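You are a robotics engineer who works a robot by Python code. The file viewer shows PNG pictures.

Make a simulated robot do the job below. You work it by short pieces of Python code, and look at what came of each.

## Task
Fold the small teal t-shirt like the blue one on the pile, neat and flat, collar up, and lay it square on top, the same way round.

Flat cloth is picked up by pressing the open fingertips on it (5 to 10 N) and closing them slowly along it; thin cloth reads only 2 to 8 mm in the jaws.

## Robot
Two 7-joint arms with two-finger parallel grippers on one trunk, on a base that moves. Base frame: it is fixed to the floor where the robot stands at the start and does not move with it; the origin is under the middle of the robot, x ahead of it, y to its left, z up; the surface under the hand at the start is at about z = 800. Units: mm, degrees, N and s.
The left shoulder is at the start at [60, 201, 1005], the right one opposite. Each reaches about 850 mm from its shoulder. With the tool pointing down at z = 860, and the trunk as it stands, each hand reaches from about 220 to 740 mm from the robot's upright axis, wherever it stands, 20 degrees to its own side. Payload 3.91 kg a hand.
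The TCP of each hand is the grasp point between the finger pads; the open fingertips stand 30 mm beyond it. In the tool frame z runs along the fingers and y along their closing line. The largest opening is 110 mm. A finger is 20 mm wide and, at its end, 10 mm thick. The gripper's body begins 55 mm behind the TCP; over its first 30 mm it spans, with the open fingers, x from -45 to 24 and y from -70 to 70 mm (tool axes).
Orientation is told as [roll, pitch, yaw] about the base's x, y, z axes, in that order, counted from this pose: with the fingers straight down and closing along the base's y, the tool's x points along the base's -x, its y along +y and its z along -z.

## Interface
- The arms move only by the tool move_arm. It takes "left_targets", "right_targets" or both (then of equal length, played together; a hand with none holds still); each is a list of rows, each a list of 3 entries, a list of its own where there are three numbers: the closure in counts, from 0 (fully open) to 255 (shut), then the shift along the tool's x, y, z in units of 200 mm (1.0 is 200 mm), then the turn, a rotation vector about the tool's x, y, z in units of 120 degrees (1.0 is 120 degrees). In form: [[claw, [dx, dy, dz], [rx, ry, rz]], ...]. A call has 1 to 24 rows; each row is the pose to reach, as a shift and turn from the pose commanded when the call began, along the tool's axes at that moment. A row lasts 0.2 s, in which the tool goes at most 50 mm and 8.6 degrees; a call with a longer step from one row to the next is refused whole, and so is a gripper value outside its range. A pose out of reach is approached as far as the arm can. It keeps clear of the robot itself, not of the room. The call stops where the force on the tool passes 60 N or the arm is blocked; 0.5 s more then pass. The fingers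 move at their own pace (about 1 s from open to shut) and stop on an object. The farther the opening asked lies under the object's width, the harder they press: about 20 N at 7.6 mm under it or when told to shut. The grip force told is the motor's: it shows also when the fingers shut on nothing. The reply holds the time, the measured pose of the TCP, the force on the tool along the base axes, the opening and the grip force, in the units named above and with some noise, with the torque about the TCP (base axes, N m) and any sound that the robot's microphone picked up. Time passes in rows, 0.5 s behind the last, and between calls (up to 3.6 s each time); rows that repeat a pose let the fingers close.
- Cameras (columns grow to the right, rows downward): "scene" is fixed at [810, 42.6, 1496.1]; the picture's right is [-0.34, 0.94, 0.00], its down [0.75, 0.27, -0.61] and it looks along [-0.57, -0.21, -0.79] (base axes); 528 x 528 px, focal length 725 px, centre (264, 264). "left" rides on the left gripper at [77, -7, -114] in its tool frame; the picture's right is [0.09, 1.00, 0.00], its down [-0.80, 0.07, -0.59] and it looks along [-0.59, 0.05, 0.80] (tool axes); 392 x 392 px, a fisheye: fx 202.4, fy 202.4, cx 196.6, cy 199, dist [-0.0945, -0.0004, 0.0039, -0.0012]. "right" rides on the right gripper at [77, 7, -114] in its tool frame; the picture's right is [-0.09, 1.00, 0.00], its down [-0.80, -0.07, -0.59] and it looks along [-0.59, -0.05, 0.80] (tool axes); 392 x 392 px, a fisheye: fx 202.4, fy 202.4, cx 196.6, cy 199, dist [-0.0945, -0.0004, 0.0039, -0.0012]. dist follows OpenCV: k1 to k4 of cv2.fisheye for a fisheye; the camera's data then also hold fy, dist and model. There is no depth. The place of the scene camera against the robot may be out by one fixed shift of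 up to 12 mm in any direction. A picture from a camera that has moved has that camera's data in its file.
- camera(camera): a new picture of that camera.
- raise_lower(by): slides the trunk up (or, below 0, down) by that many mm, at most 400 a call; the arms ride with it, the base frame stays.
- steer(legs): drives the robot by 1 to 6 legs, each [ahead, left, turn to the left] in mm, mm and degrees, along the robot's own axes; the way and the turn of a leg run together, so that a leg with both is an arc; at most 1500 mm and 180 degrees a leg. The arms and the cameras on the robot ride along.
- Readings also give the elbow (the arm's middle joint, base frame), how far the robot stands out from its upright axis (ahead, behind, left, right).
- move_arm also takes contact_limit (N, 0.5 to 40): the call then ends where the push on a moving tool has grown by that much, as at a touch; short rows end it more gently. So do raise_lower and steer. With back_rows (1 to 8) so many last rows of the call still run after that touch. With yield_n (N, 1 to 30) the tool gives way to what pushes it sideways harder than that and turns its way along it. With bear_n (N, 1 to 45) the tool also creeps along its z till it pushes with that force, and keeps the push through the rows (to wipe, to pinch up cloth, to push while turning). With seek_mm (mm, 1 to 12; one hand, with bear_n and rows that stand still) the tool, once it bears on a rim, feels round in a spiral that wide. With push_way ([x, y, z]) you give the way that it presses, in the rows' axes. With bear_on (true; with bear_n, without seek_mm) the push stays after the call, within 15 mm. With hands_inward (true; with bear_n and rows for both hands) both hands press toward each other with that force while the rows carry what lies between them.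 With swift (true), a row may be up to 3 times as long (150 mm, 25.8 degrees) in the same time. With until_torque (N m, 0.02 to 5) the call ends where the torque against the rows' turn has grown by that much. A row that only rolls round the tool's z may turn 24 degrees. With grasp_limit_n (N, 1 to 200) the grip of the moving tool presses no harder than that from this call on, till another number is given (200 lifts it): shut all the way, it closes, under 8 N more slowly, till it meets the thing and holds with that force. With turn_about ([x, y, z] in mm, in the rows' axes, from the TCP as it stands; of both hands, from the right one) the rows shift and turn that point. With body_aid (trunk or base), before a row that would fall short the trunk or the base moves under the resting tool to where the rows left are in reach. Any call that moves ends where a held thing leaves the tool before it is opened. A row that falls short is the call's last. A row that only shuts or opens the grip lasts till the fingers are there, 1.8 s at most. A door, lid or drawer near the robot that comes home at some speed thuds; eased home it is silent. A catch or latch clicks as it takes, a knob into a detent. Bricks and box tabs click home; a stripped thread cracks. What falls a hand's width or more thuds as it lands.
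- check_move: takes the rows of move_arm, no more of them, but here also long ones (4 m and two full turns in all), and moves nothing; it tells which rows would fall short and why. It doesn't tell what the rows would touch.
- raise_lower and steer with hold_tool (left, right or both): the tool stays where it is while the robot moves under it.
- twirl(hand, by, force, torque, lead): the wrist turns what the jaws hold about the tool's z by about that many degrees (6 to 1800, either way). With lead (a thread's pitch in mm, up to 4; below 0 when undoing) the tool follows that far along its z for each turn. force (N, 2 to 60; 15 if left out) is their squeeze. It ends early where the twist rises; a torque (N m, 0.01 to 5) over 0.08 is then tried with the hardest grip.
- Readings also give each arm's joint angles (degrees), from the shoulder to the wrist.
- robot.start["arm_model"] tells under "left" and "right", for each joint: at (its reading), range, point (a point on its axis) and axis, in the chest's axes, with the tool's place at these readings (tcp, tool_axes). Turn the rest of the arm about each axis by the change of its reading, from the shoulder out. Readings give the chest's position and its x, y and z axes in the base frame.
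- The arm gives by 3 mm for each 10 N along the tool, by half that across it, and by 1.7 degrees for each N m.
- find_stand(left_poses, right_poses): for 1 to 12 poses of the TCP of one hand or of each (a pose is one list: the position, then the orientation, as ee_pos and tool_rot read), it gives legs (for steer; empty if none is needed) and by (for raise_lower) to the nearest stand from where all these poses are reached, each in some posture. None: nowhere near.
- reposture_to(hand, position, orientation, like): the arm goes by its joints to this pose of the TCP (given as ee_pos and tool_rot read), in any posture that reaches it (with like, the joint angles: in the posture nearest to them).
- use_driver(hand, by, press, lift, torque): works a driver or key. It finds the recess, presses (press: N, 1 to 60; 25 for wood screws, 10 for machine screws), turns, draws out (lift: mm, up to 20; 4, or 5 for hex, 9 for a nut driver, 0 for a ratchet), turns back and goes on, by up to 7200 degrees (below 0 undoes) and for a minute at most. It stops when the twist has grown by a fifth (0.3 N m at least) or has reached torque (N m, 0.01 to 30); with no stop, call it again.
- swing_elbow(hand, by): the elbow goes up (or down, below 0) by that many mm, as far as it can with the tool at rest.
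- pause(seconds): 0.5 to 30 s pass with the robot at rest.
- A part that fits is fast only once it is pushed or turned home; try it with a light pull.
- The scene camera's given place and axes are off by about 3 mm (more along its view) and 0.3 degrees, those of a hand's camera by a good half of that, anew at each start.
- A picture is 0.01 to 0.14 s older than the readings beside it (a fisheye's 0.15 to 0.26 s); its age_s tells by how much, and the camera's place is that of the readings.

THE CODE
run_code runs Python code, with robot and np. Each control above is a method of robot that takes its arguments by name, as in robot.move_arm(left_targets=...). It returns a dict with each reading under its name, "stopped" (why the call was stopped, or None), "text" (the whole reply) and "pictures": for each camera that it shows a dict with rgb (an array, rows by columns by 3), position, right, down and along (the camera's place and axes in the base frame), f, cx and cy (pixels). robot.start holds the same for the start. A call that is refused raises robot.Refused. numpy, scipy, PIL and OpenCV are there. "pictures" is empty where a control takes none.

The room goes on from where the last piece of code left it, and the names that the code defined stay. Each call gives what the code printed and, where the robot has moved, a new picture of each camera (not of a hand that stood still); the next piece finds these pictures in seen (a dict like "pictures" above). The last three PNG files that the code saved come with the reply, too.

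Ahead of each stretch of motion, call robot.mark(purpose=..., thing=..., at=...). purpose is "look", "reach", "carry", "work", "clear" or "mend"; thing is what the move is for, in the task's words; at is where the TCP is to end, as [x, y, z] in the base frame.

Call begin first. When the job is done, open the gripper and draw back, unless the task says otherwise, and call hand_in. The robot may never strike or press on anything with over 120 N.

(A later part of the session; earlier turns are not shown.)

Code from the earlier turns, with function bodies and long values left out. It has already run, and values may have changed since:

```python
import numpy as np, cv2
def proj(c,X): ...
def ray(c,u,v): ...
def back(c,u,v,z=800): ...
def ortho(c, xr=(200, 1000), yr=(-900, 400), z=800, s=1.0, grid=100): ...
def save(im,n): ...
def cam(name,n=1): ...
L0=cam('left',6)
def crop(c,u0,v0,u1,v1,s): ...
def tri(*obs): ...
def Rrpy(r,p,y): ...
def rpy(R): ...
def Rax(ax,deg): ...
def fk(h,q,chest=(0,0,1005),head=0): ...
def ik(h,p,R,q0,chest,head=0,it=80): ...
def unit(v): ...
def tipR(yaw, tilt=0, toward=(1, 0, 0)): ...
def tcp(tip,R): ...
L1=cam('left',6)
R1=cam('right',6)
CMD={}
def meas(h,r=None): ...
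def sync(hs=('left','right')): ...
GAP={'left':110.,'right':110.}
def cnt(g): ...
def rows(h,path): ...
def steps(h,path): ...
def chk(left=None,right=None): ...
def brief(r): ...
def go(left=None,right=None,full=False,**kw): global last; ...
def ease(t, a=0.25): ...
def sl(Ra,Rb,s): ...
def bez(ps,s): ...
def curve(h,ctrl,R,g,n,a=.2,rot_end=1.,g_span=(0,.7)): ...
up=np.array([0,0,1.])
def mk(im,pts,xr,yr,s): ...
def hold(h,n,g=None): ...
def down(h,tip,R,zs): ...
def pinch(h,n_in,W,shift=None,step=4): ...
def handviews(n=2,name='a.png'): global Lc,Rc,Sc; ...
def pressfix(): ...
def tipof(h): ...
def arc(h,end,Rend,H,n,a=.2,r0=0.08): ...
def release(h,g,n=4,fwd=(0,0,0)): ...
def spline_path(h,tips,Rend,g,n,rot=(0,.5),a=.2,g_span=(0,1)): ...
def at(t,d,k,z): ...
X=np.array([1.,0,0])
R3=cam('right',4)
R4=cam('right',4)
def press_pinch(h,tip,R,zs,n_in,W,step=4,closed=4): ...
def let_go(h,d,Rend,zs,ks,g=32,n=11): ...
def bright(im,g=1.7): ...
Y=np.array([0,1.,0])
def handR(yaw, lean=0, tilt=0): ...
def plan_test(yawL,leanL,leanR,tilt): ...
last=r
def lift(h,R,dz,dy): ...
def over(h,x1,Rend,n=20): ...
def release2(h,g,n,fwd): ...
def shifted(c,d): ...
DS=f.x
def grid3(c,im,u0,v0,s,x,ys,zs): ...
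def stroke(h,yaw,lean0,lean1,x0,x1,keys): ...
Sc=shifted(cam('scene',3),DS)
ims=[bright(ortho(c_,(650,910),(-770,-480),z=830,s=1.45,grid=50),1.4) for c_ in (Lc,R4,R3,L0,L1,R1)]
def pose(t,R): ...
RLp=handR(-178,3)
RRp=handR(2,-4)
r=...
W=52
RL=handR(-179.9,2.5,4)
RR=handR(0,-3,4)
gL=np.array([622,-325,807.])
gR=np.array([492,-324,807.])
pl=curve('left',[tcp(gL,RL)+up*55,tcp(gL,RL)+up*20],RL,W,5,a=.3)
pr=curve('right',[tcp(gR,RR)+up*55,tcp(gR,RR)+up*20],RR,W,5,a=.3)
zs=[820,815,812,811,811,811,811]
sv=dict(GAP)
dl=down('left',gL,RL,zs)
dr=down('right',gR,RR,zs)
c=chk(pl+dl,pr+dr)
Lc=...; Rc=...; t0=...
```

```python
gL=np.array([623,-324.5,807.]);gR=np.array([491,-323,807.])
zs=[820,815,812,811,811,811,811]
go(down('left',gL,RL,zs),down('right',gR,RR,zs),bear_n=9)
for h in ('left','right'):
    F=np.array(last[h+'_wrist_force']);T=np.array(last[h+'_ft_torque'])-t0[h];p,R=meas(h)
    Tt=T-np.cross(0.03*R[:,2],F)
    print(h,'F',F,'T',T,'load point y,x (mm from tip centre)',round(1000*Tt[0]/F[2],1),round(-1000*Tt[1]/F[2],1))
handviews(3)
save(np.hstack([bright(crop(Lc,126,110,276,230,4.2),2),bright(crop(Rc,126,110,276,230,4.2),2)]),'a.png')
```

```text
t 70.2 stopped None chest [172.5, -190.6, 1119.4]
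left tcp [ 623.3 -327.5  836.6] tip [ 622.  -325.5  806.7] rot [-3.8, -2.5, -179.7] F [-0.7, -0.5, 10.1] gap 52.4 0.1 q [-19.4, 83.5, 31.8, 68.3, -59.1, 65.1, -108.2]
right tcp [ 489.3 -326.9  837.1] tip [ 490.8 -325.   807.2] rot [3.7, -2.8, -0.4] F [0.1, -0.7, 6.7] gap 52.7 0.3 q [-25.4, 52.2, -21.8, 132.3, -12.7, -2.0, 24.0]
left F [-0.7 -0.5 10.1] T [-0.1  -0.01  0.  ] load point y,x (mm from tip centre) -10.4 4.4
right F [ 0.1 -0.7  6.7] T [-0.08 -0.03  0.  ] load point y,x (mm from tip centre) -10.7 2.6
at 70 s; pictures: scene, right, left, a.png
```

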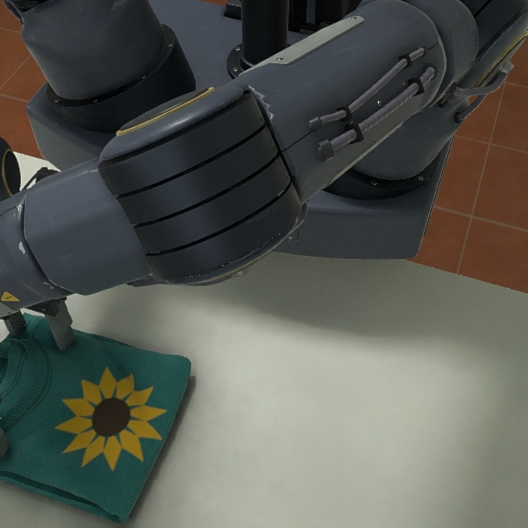

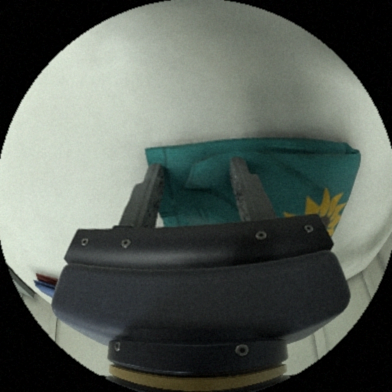

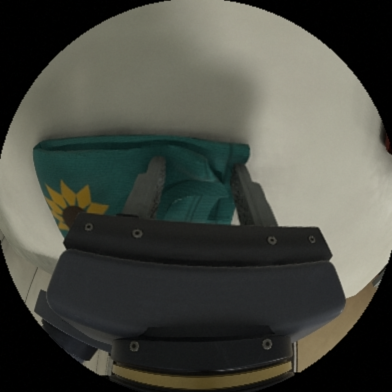

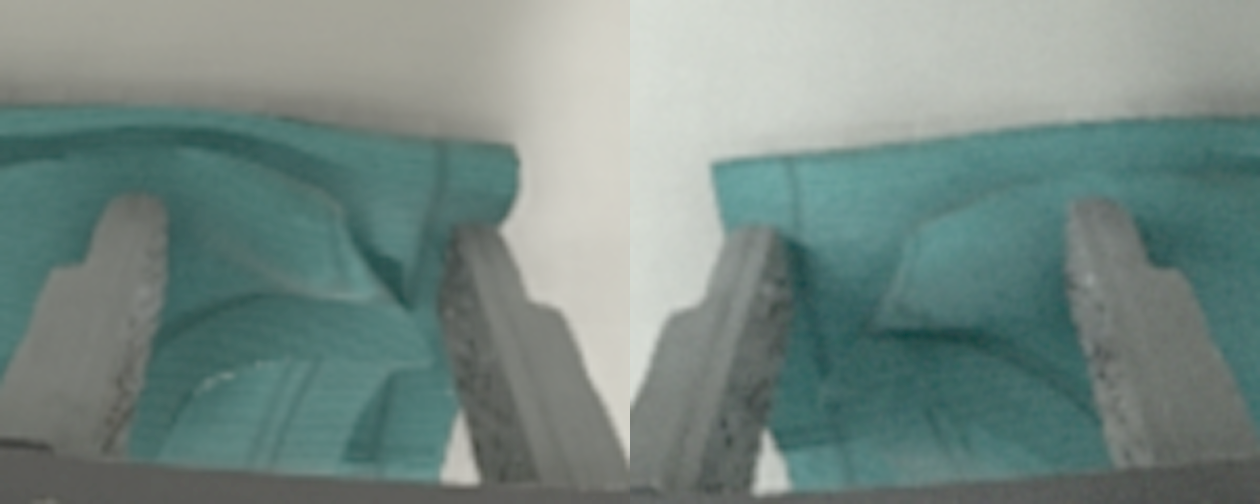

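```python
def step_pinch(h,yaw,lean,gs):
    p,R=CMD[h];t=p+30*R[:,2];Rb=handR(yaw,lean,4);out=[]
    for g in gs:
        th=np.degrees(np.arcsin(4.3/(max(g,14)+10)))
        Rn=Rax(X,th-4)@R
        out.append((tcp(t+Y*(W-max(g,12))/2,Rn),Rn,float(g)))
    return out
gs=[48,44,40,36,32,28,24,20,16,12,8,8]
pl=step_pinch('left',-179.9,2.5,gs);pr=step_pinch('right',0,-3,gs)
c=chk(pl,pr)
if 'every row is in reach' in c['text']:
    go(pl,pr,bear_n=8);handviews(4)
    save(np.hstack([bright(crop(Lc,136,115,256,230,5.2),2),bright(crop(Rc,136,115,256,230,5.2),2)]),'a.png')
    save(bright(crop(Sc,0,270,200,528,4),1.7),'b.png')
```

```text
{'left': (np.float64(1.9), np.float64(1.3)), 'right': (np.float64(1.9), np.float64(1.3))}
every row is in reach
t 73.0 stopped None chest [172.7, -191.0, 1119.5]
left tcp [ 623.7 -311.6  838.1] tip [ 622.5 -306.2  808.6] rot [-10.4, -2.2, -179.3] F [-0.2, -1.0, 7.2] gap 13.0 11.1 q [-21.6, 83.6, 29.4, 66.9, -58.8, 70.4, -107.7]
right tcp [ 489.6 -311.1  837.7] tip [ 491.1 -305.8  808.2] rot [10.2, -2.8, -0.6] F [0.0, -2.5, 8.4] gap 12.7 13.5 q [-17.1, 50.4, -14.5, 132.3, -14.9, -3.5, 22.5]
at 73 s; pictures: scene, right, left, a.png, b.png
```

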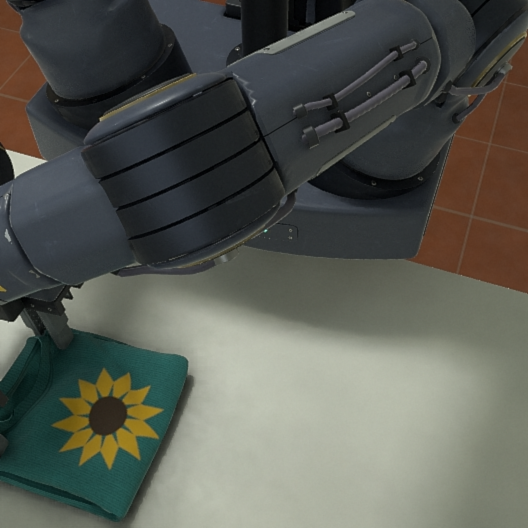

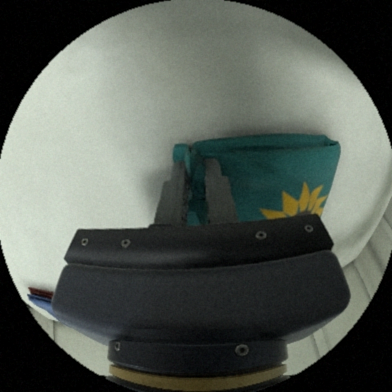

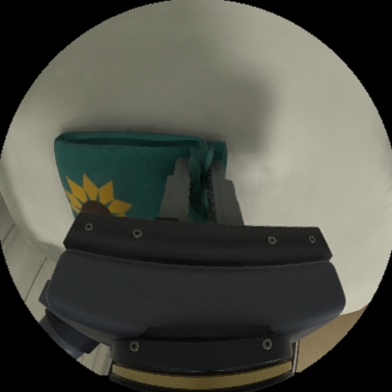

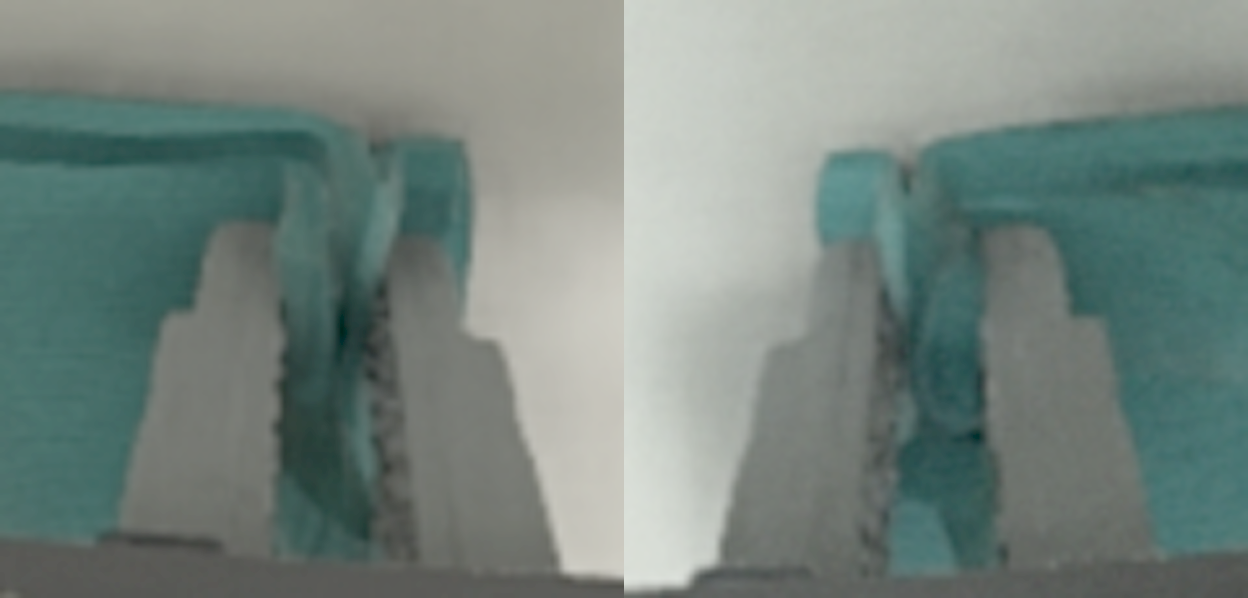

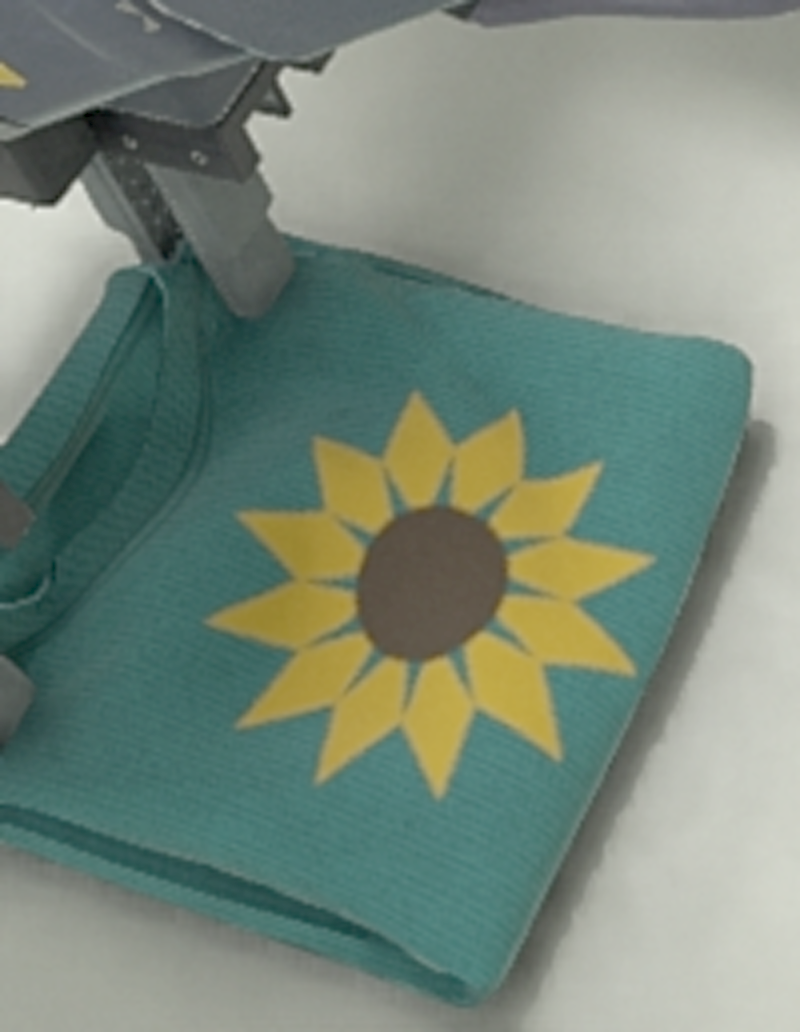

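```python
from scipy.interpolate import CubicSpline
pressfix()
def pair_path(mids,yaw1,tilt1,n,a=.2,yaw_span=(0,1),tilt_span=(0,1),g=None,leans=None):
    tl,tr=tipof('left'),tipof('right');m0=(tl+tr)/2;half=(tl-tr)/2
    pts=np.array([m0]+[np.array(m,float) for m in mids]);d=np.r_[0,np.cumsum(np.linalg.norm(np.diff(pts,axis=0),axis=1))]
    f=CubicSpline(d/d[-1],pts,bc_type='natural');out={'left':[],'right':[]}
    ax=unit([half[0],half[1],0])
    for i in range(1,n+1):
        s=ease(i/n,a);u=np.clip((s-yaw_span[0])/(yaw_span[1]-yaw_span[0]),0,1);w=np.clip((s-tilt_span[0])/(tilt_span[1]-tilt_span[0]),0,1)
        Z=Rax(up,yaw1*u+1e-9)
        for h,sg in (('left',1),('right',-1)):
            R=Z@Rax(ax,tilt1*w+1e-9)@CMD[h][1]
            out[h].append((tcp(f(s)+sg*Z@half,R),R,GAP[h] if g is None else g))
    return out['left'],out['right']
pl,pr=pair_path([(557,-299,850),(557,-268,905),(558,-220,950),(570,-165,985),(603,-115,1012),(646,-77,1025)],16.5,-10,20,yaw_span=(.55,1),tilt_span=(.05,.5))
c=chk(pl,pr)
if 'every row is in reach' in c['text']:
    robot.mark(purpose="carry",thing="folded teal t-shirt",at=[float(v) for v in pl[-1][0]])
    go(pl,pr);handviews(3)
    save(np.hstack([bright(crop(Lc,116,100,276,230,4),2),bright(crop(Rc,116,100,276,230,4),2)]),'a.png')
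    save(bright(crop(Sc,0,200,328,528,3),1.7),'b.png')
```

```text
{'left': (np.float64(25.1), np.float64(2.3)), 'right': (np.float64(23.6), np.float64(2.3))}
every row is in reach
t 78.2 stopped None chest [173.4, -189.4, 1120.9]
left tcp [ 711.9  -59.3 1054.4] tip [ 710.6  -59.4 1024.4] rot [-0.6, -2.5, -163.6] F [-0.4, 0.1, -0.2] gap 11.2 7.8 q [8.9, 47.0, 38.2, 76.2, -45.2, 80.1, -126.5]
right tcp [ 581.1  -96.4 1055.3] tip [ 582.5  -95.9 1025.3] rot [0.1, -2.8, 16.4] F [0.5, 0.1, -0.3] gap 11.5 9.5 q [-52.8, 45.1, -13.8, 88.1, -7.4, 58.7, 29.5]
at 79 s; pictures: scene, right, left, a.png, b.png
```

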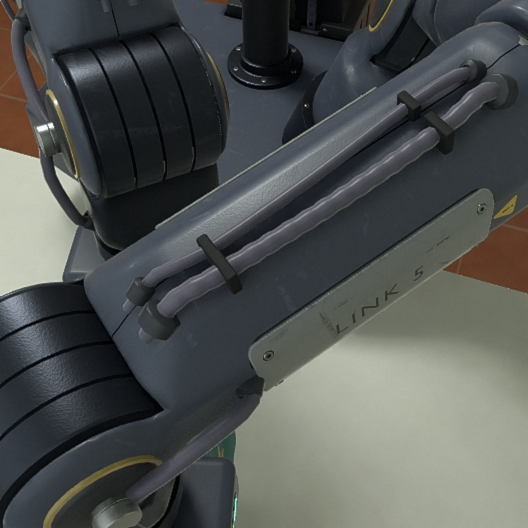

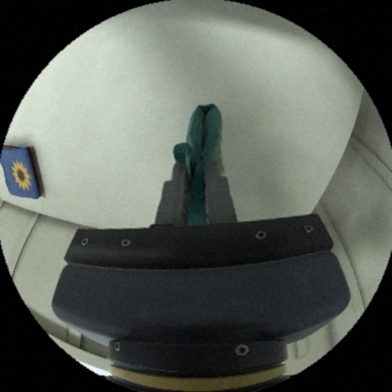

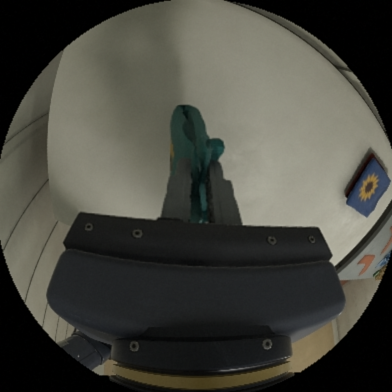

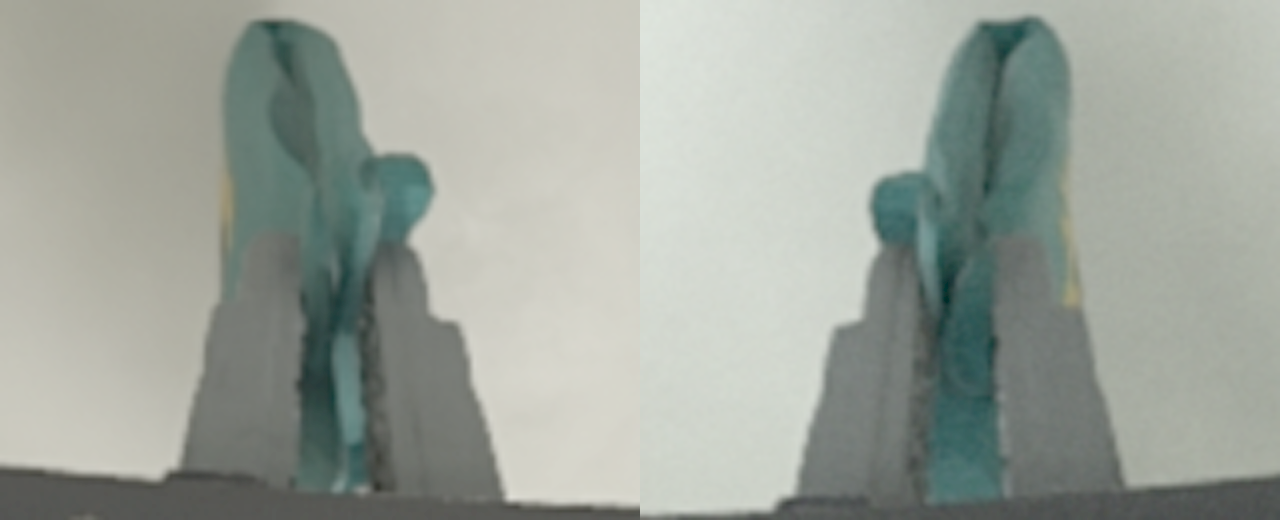

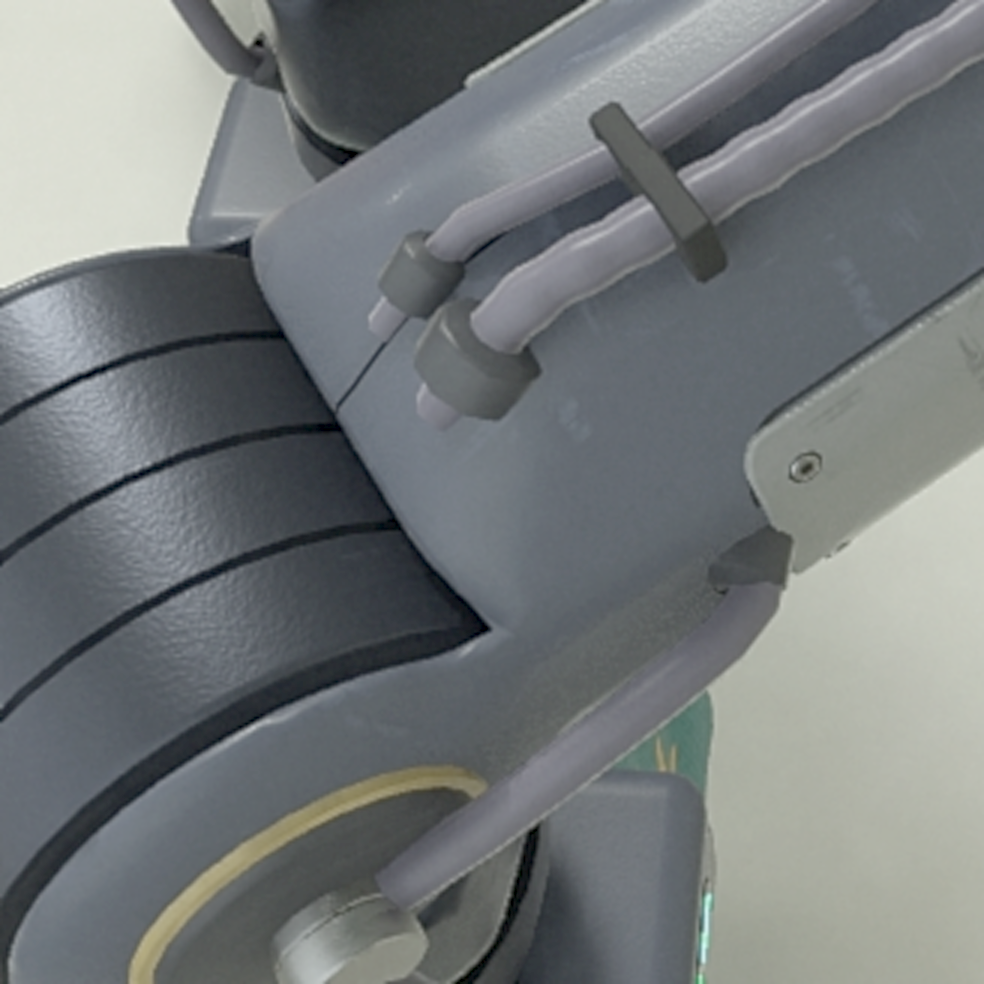

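```python
robot.mark(purpose="carry",thing="folded teal t-shirt",at=[838,-520,1054])
last=robot.steer(legs=[[114,-321,0],[0,0,-15]]);brief(last);print(last['robot x, y, heading'],last['stands out']);print([l for l in last['text'].split('\n') if 'sound' in l or 'heard' in l])
sync()
L5=cam('left',6);R5=cam('right',6)
save(np.hstack([bright(ortho(c_,(650,910),(-770,-480),z=830,s=2.2,grid=50),1.5) for c_ in (L5,R5)]),'a.png')
```

```text
t 82.0 stopped None chest [286.5, -508.4, 1120.9]
left tcp [ 840.  -520.2 1054.5] tip [ 838.7 -519.9 1024.5] rot [-0.6, -2.5, -178.3] F [-0.4, 0.3, -0.2] gap 11.2 7.8 q [8.9, 46.9, 38.2, 76.3, -45.2, 80.1, -126.4]
right tcp [ 704.1 -522.7 1055.3] tip [ 705.6 -522.6 1025.3] rot [0.1, -2.8, 1.7] F [0.6, -0.1, -0.4] gap 11.5 9.6 q [-52.8, 45.1, -13.7, 88.1, -7.4, 58.7, 29.5]
[284.2, -508.9, -14.8] [640.0, 290.0, 400.0, 300.0]
[]
at 83 s; pictures: scene, right, left, a.png
```

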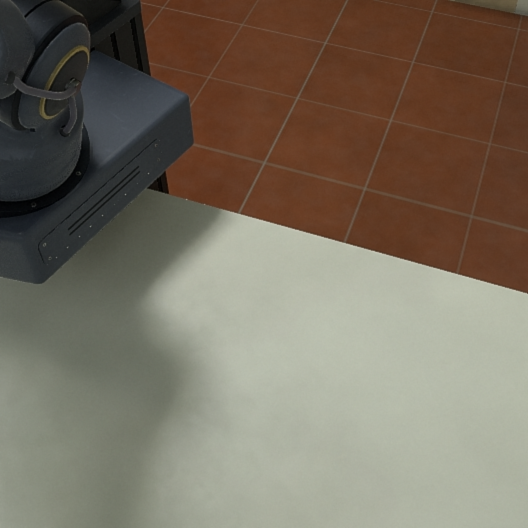

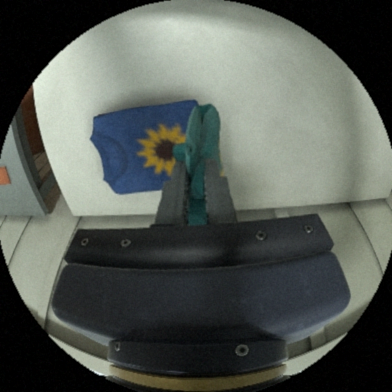

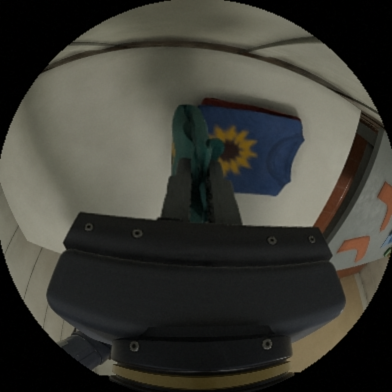

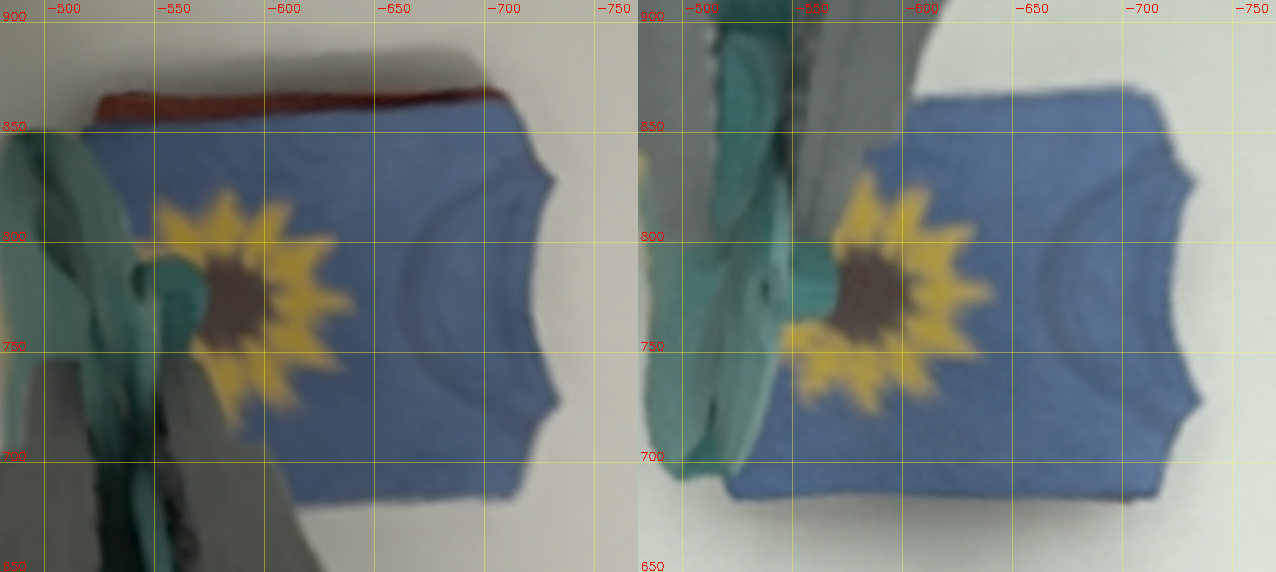

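```python
pl,pr=pair_path([(770,-527,1003),(770.5,-545,982),(771,-575,956),(772,-612,924)],0,4,11,a=.25)
c=chk(pl,pr)
if 'every row is in reach' in c['text']:
    robot.mark(purpose="carry",thing="folded teal t-shirt",at=[840,-680,868])
    go(pl,pr);handviews(4)
    save(np.hstack([bright(ortho(c_,(650,910),(-770,-480),z=838,s=2.2,grid=50),1.5) for c_ in (Lc,Rc)]),'a.png')
    save(np.hstack([bright(crop(Lc,76,60,316,230,2.7),1.8),bright(crop(Rc,76,60,316,230,2.7),1.8)]),'b.png')
```

```text
{'left': (np.float64(17.3), np.float64(0.5)), 'right': (np.float64(17.3), np.float64(0.5))}
every row is in reach
t 85.2 stopped None chest [286.6, -509.3, 1120.9]
left tcp [ 839.7 -613.8  953.4] tip [ 838.3 -611.4  923.5] rot [-4.6, -2.6, -177.9] F [-0.4, 0.2, 0.0] gap 11.2 7.7 q [-2.9, 64.9, 31.5, 66.2, -50.9, 76.2, -118.3]
right tcp [ 703.8 -615.9  953.9] tip [ 705.4 -613.8  924. ] rot [4.0, -3.1, 1.7] F [0.5, 0.4, 0.0] gap 11.5 9.9 q [-37.4, 46.9, -13.2, 101.5, -7.9, 38.2, 17.3]
at 85 s; pictures: scene, right, left, a.png, b.png
```

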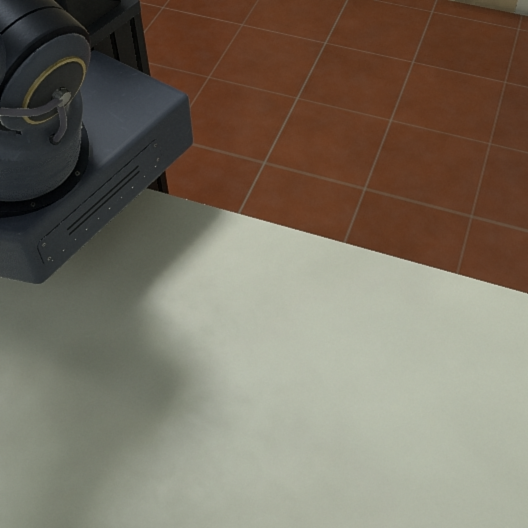

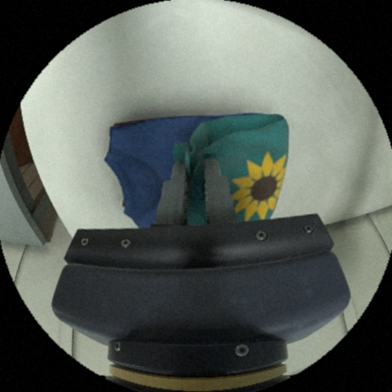

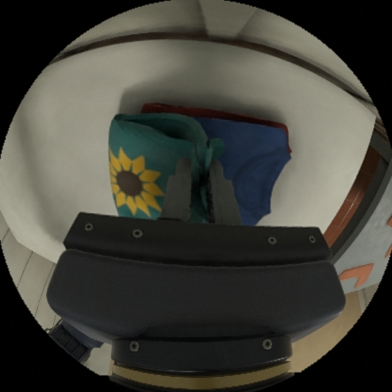

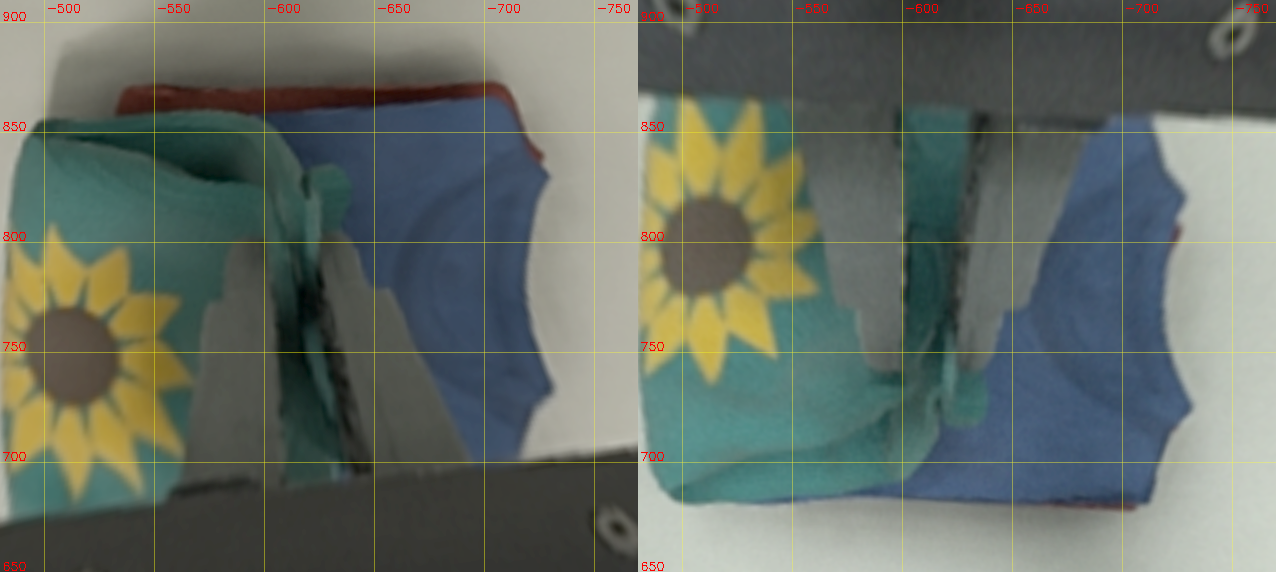

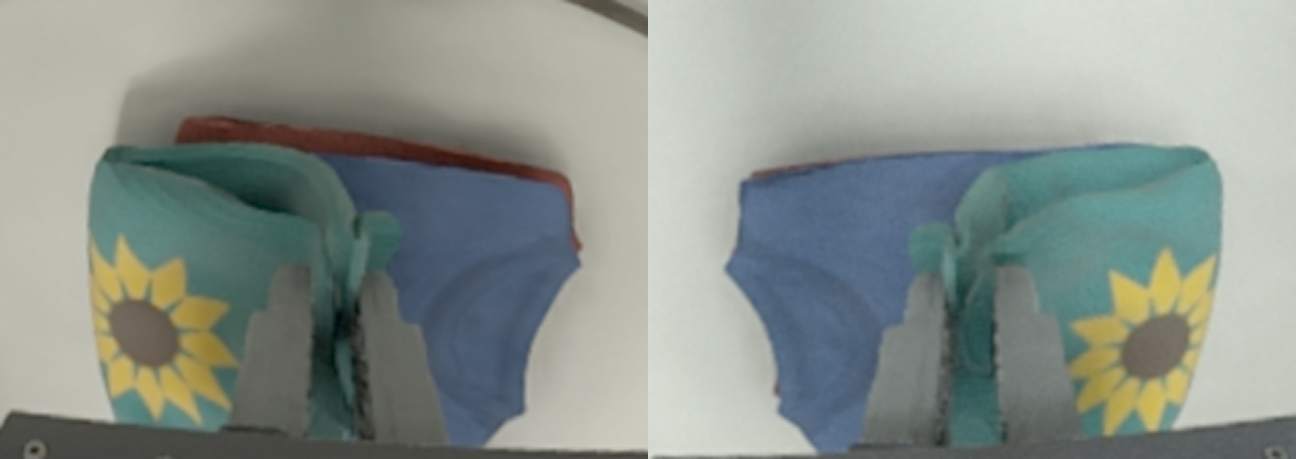

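```python
pl,pr=pair_path([(772.5,-640,895),(773,-662,868),(773,-675,849)],0,5,8,a=.25)
c=chk(pl,pr)
if 'every row is in reach' in c['text']:
    go(pl,pr);handviews(4)
    save(np.hstack([bright(ortho(c_,(650,910),(-770,-480),z=842,s=2.2,grid=50),1.5) for c_ in (Lc,Rc)]),'a.png')
    save(np.hstack([bright(crop(Lc,36,80,296,230,2.5),1.8),bright(crop(Rc,96,80,356,230,2.5),1.8)]),'b.png')
```

```text
{'left': (np.float64(16.7), np.float64(0.8)), 'right': (np.float64(16.7), np.float64(0.8))}
every row is in reach
t 87.3 stopped None chest [285.6, -509.2, 1121.1]
left tcp [ 840.9 -678.7  881.9] tip [ 839.7 -673.6  852.4] rot [-9.8, -2.0, -177.7] F [-0.9, 1.9, 10.2] gap 12.7 10.9 q [-12.4, 81.5, 27.2, 47.4, -53.0, 79.3, -118.1]
right tcp [ 704.8 -681.4  881.3] tip [ 706.4 -676.4  851.8] rot [9.5, -3.3, 1.2] F [0.1, 1.7, 6.8] gap 12.4 11.7 q [-19.2, 51.9, -8.5, 103.3, -7.1, 27.2, 3.7]
at 88 s; pictures: scene, right, left, a.png, b.png
```

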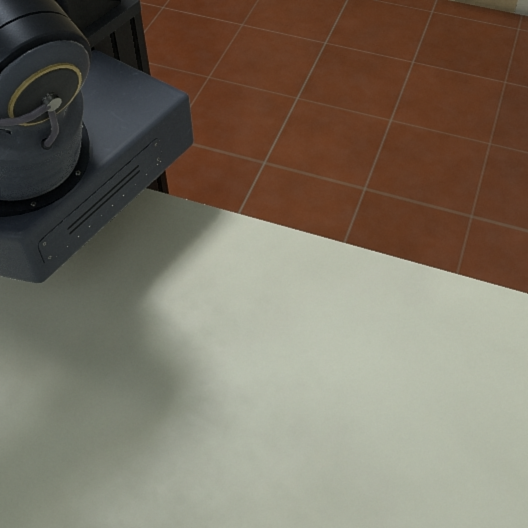

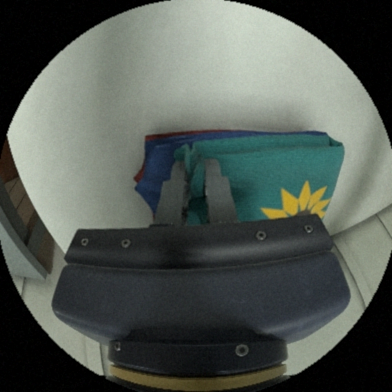

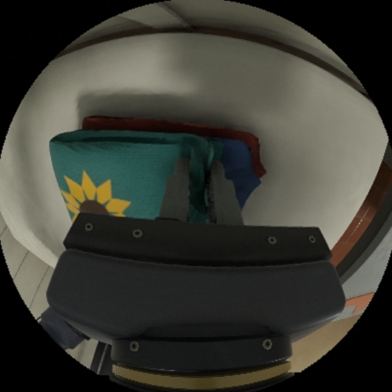

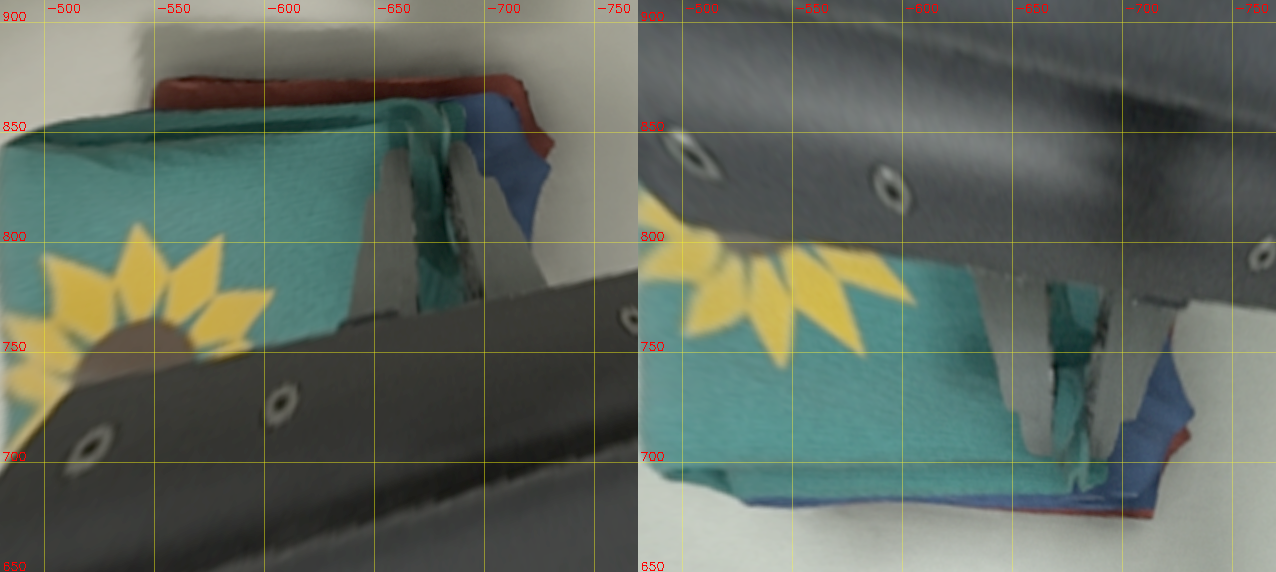

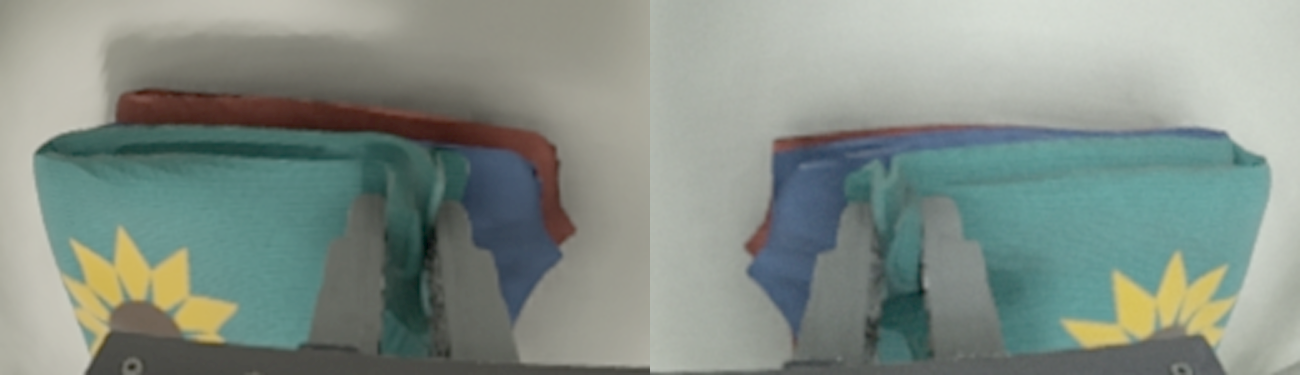

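```python
Lc=cam('left',6);Rc=cam('right',6)
save(np.hstack([bright(crop(Lc,166,120,266,220,6.4),2),bright(crop(Rc,126,120,226,220,6.4),2)]),'a.png')
for h in ('left','right'):
    F=np.array(last[h+'_wrist_force']);T=np.array(last[h+'_ft_torque'])-t0[h];p,R=meas(h)
    Tt=T-np.cross(0.03*R[:,2],F)
    print(h,'F',F,'T',T,'load point y,x',round(1000*Tt[0]/F[2],1),round(-1000*Tt[1]/F[2],1))
# blue collar tips, from the pictures at the pile
print(tri((L5,*proj(L5,[727,-735,830])),(R5,*proj(R5,[728,-736,830])),(Rc,134.5,189)))
print(tri((L5,*proj(L5,[827,-732,830])),(R5,*proj(R5,[826,-733,830])),(Lc,260.5,181.5)))
for z in (850,858,866): print(z,back(Lc,50,141,z).round(),back(Lc,57,180,z).round(),back(Rc,344,146,z).round(),back(Rc,338,180,z).round())
```

```text
left F [-0.9  1.9 10.2] T [0.24 0.08 0.02] load point y,x 13.0 -4.0
right F [0.1 1.7 6.8] T [ 0.11 -0.04 -0.01] load point y,x 3.8 3.8
(array([ 728.1, -734.4,  832.5]), [array([0.3, 0.2]), array([0.1, 0.4]), array([ 0.4, -1.2])])
(array([ 826.7, -733.7,  828.3]), [array([ 0.2, -0. ]), array([ 0.1, -0.1]), array([-0.3,  0. ])])
850 [ 848. -494.  850.] [ 791. -491.  850.] [ 693. -496.  850.] [ 744. -488.  850.]
858 [ 852. -505.  858.] [ 798. -502.  858.] [ 689. -507.  858.] [ 737. -499.  858.]
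866 [ 856. -515.  866.] [ 805. -513.  866.] [ 685. -519.  866.] [ 730. -511.  866.]
at 93 s; pictures: a.png
```

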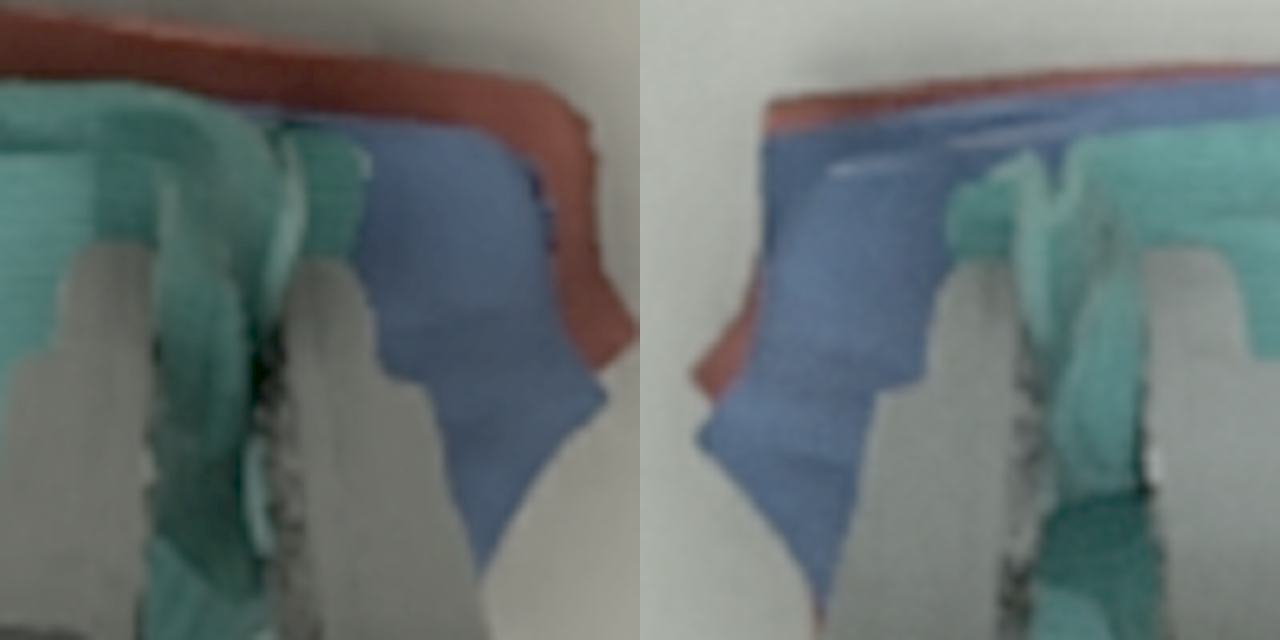

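```python
def unpinch(h):
    p,R=CMD[h];t=p+30*R[:,2];d=unit([.026,-1,0]);ax=unit([1,.026,0]);out=[]
    for k,z in ((0,853.5),(3,855),(6,854)): out.append((tcp(at(t,d,k,z),R),R,8.))
    for g in (16,22,28,34,40,46,52,58):
        Rn=Rax(ax,-5*(g-12)/46)@R
        out.append((tcp(at(t,d,6+(g-12)/2,853.5),Rn),Rn,float(g)))
    return out
pl=unpinch('left');pr=unpinch('right')
c=chk(pl,pr)
if 'every row is in reach' in c['text']:
    robot.mark(purpose="clear",thing="folded teal t-shirt",at=[float(v) for v in pl[-1][0]])
    go(pl,pr);handviews(4)
    save(np.hstack([bright(crop(Lc,126,110,286,230,4),2),bright(crop(Rc,106,110,266,230,4),2)]),'a.png')
    save(np.hstack([bright(ortho(c_,(650,910),(-770,-480),z=848,s=2.2,grid=50),1.5) for c_ in (Lc,Rc)]),'b.png')
```

```text
{'left': (np.float64(4.9), np.float64(0.7)), 'right': (np.float64(4.1), np.float64(0.7))}
every row is in reach
t 99.9 stopped None chest [286.6, -509.8, 1120.9]
left tcp [ 841.8 -705.3  883.4] tip [ 840.5 -702.8  853.5] rot [-4.8, -2.4, -178.0] F [-0.2, 0.4, 0.4] gap 57.7 0.5 q [-13.0, 82.6, 29.0, 45.0, -51.5, 76.8, -119.2]
right tcp [ 706.4 -708.1  882.8] tip [ 707.9 -705.8  852.9] rot [4.3, -3.0, 1.5] F [-0.3, 0.1, 0.8] gap 58.0 0.4 q [-22.0, 51.5, -13.3, 103.1, -9.9, 28.3, 5.4]
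at 100 s; pictures: scene, right, left, a.png, b.png
```

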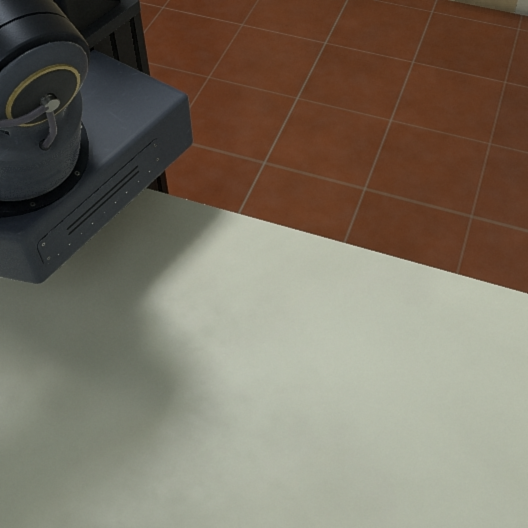

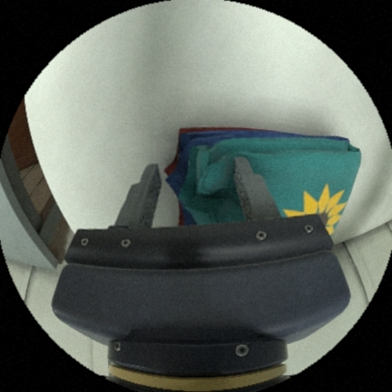

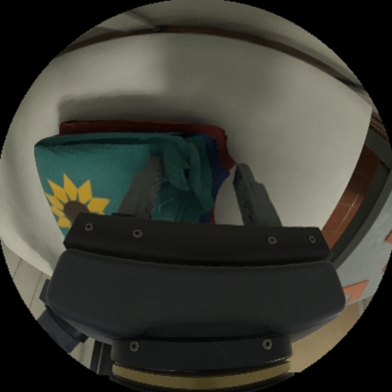

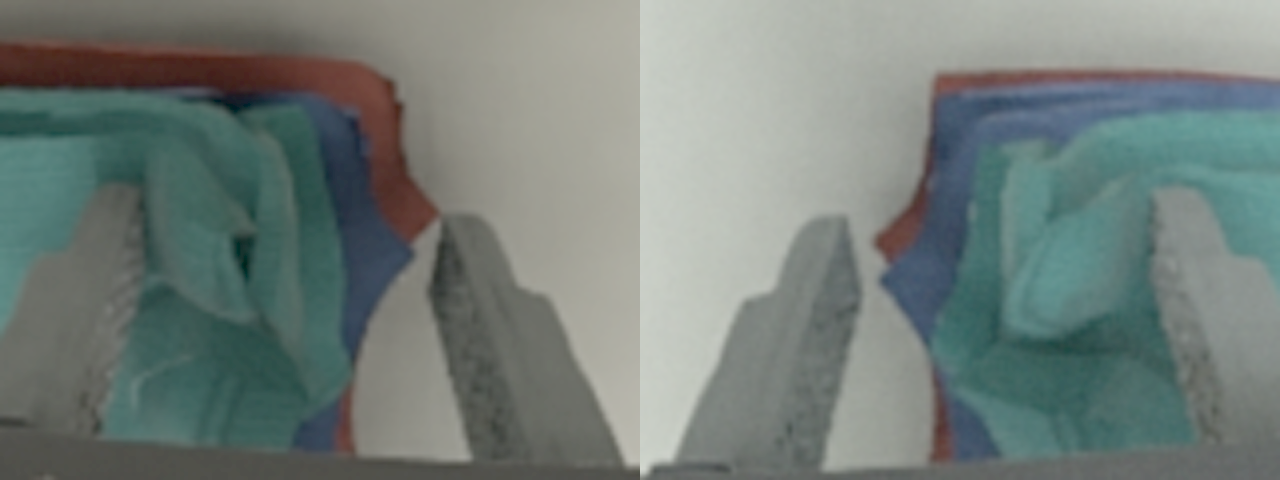

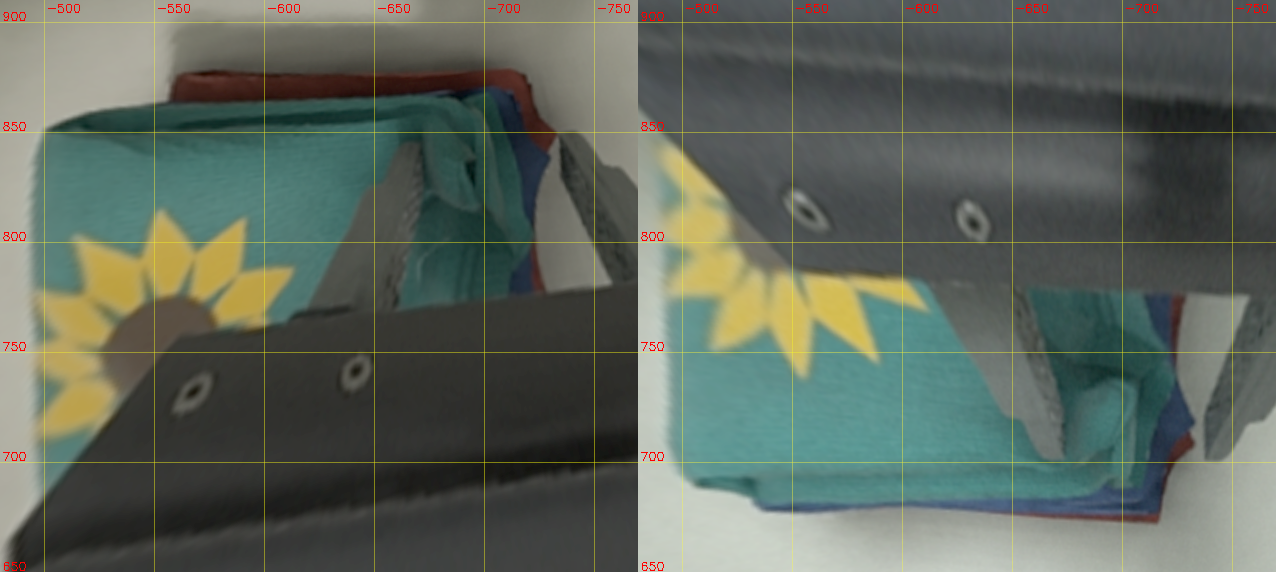

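```python
axp=unit([1,.026,0])
def yup(R): return R[:,1]*np.sign(R[1,1])
BASE={}
for h in ('left','right'):
    p,R=CMD[h];BASE[h]=(p+30*R[:,2]+yup(R)*(GAP[h]/2+5),Rax(axp,-4.5)@R);print(h,BASE[h][0],rpy(BASE[h][1]))
def piv(h,th,g,dz=0):
    I,R0_=BASE[h];R=Rax(axp,th+1e-9)@R0_
    return (tcp(I+up*dz-yup(R)*(g/2+5),R),R,float(g))
def seq(h,g):
    return [piv(h,0,52),piv(h,-4,42),piv(h,-5,33),piv(h,-3,g),piv(h,3,g),piv(h,8,g),piv(h,9,g)]
pl=seq('left',28);pr=seq('right',29)
c=chk(pl,pr)
if 'every row is in reach' in c['text']:
    robot.mark(purpose="mend",thing="ridge in the hem of the teal t-shirt",at=[float(v) for v in pl[-1][0]])
    go(pl,pr);t1={h:(np.array(last[h+'_ft_torque']),np.array(last[h+'_wrist_force'])) for h in ('left','right')};print(t1)
    handviews(4)
    save(np.hstack([bright(crop(Lc,146,115,266,225,5.3),2),bright(crop(Rc,126,115,246,225,5.3),2)]),'a.png')
```

```text
left [ 839.32041366 -668.77453764  856.22621993] [-9.91963530e-02 -2.44917641e+00 -1.78317253e+02]
right [ 706.18221979 -671.43198406  855.93061535] [-0.40096608 -2.85062135  1.72906295]
{'left': (np.float64(7.4), np.float64(6.0)), 'right': (np.float64(7.4), np.float64(6.0))}
every row is in reach
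t 101.9 stopped None chest [286.6, -510.0, 1120.7]
left tcp [ 841.  -692.   882.5] tip [ 839.6 -687.3  852.9] rot [-9.2, -2.3, -177.7] F [0.5, -0.2, 0.6] gap 27.9 0.2 q [-13.5, 83.0, 28.3, 44.4, -53.1, 80.4, -118.7]
right tcp [ 706.  -695.1  882.5] tip [ 707.4 -690.6  852.9] rot [8.5, -3.0, 1.4] F [0.0, 0.0, 0.6] gap 29.1 0.1 q [-18.7, 51.2, -9.3, 103.1, -7.9, 28.1, 3.1]
{'left': (array([-0.01,  0.07,  0.01]), array([ 0.5, -0.2,  0.6])), 'right': (array([-0.01,  0.01, -0.02]), array([0. , 0. , 0.6]))}
at 102 s; pictures: scene, right, left, a.png
```

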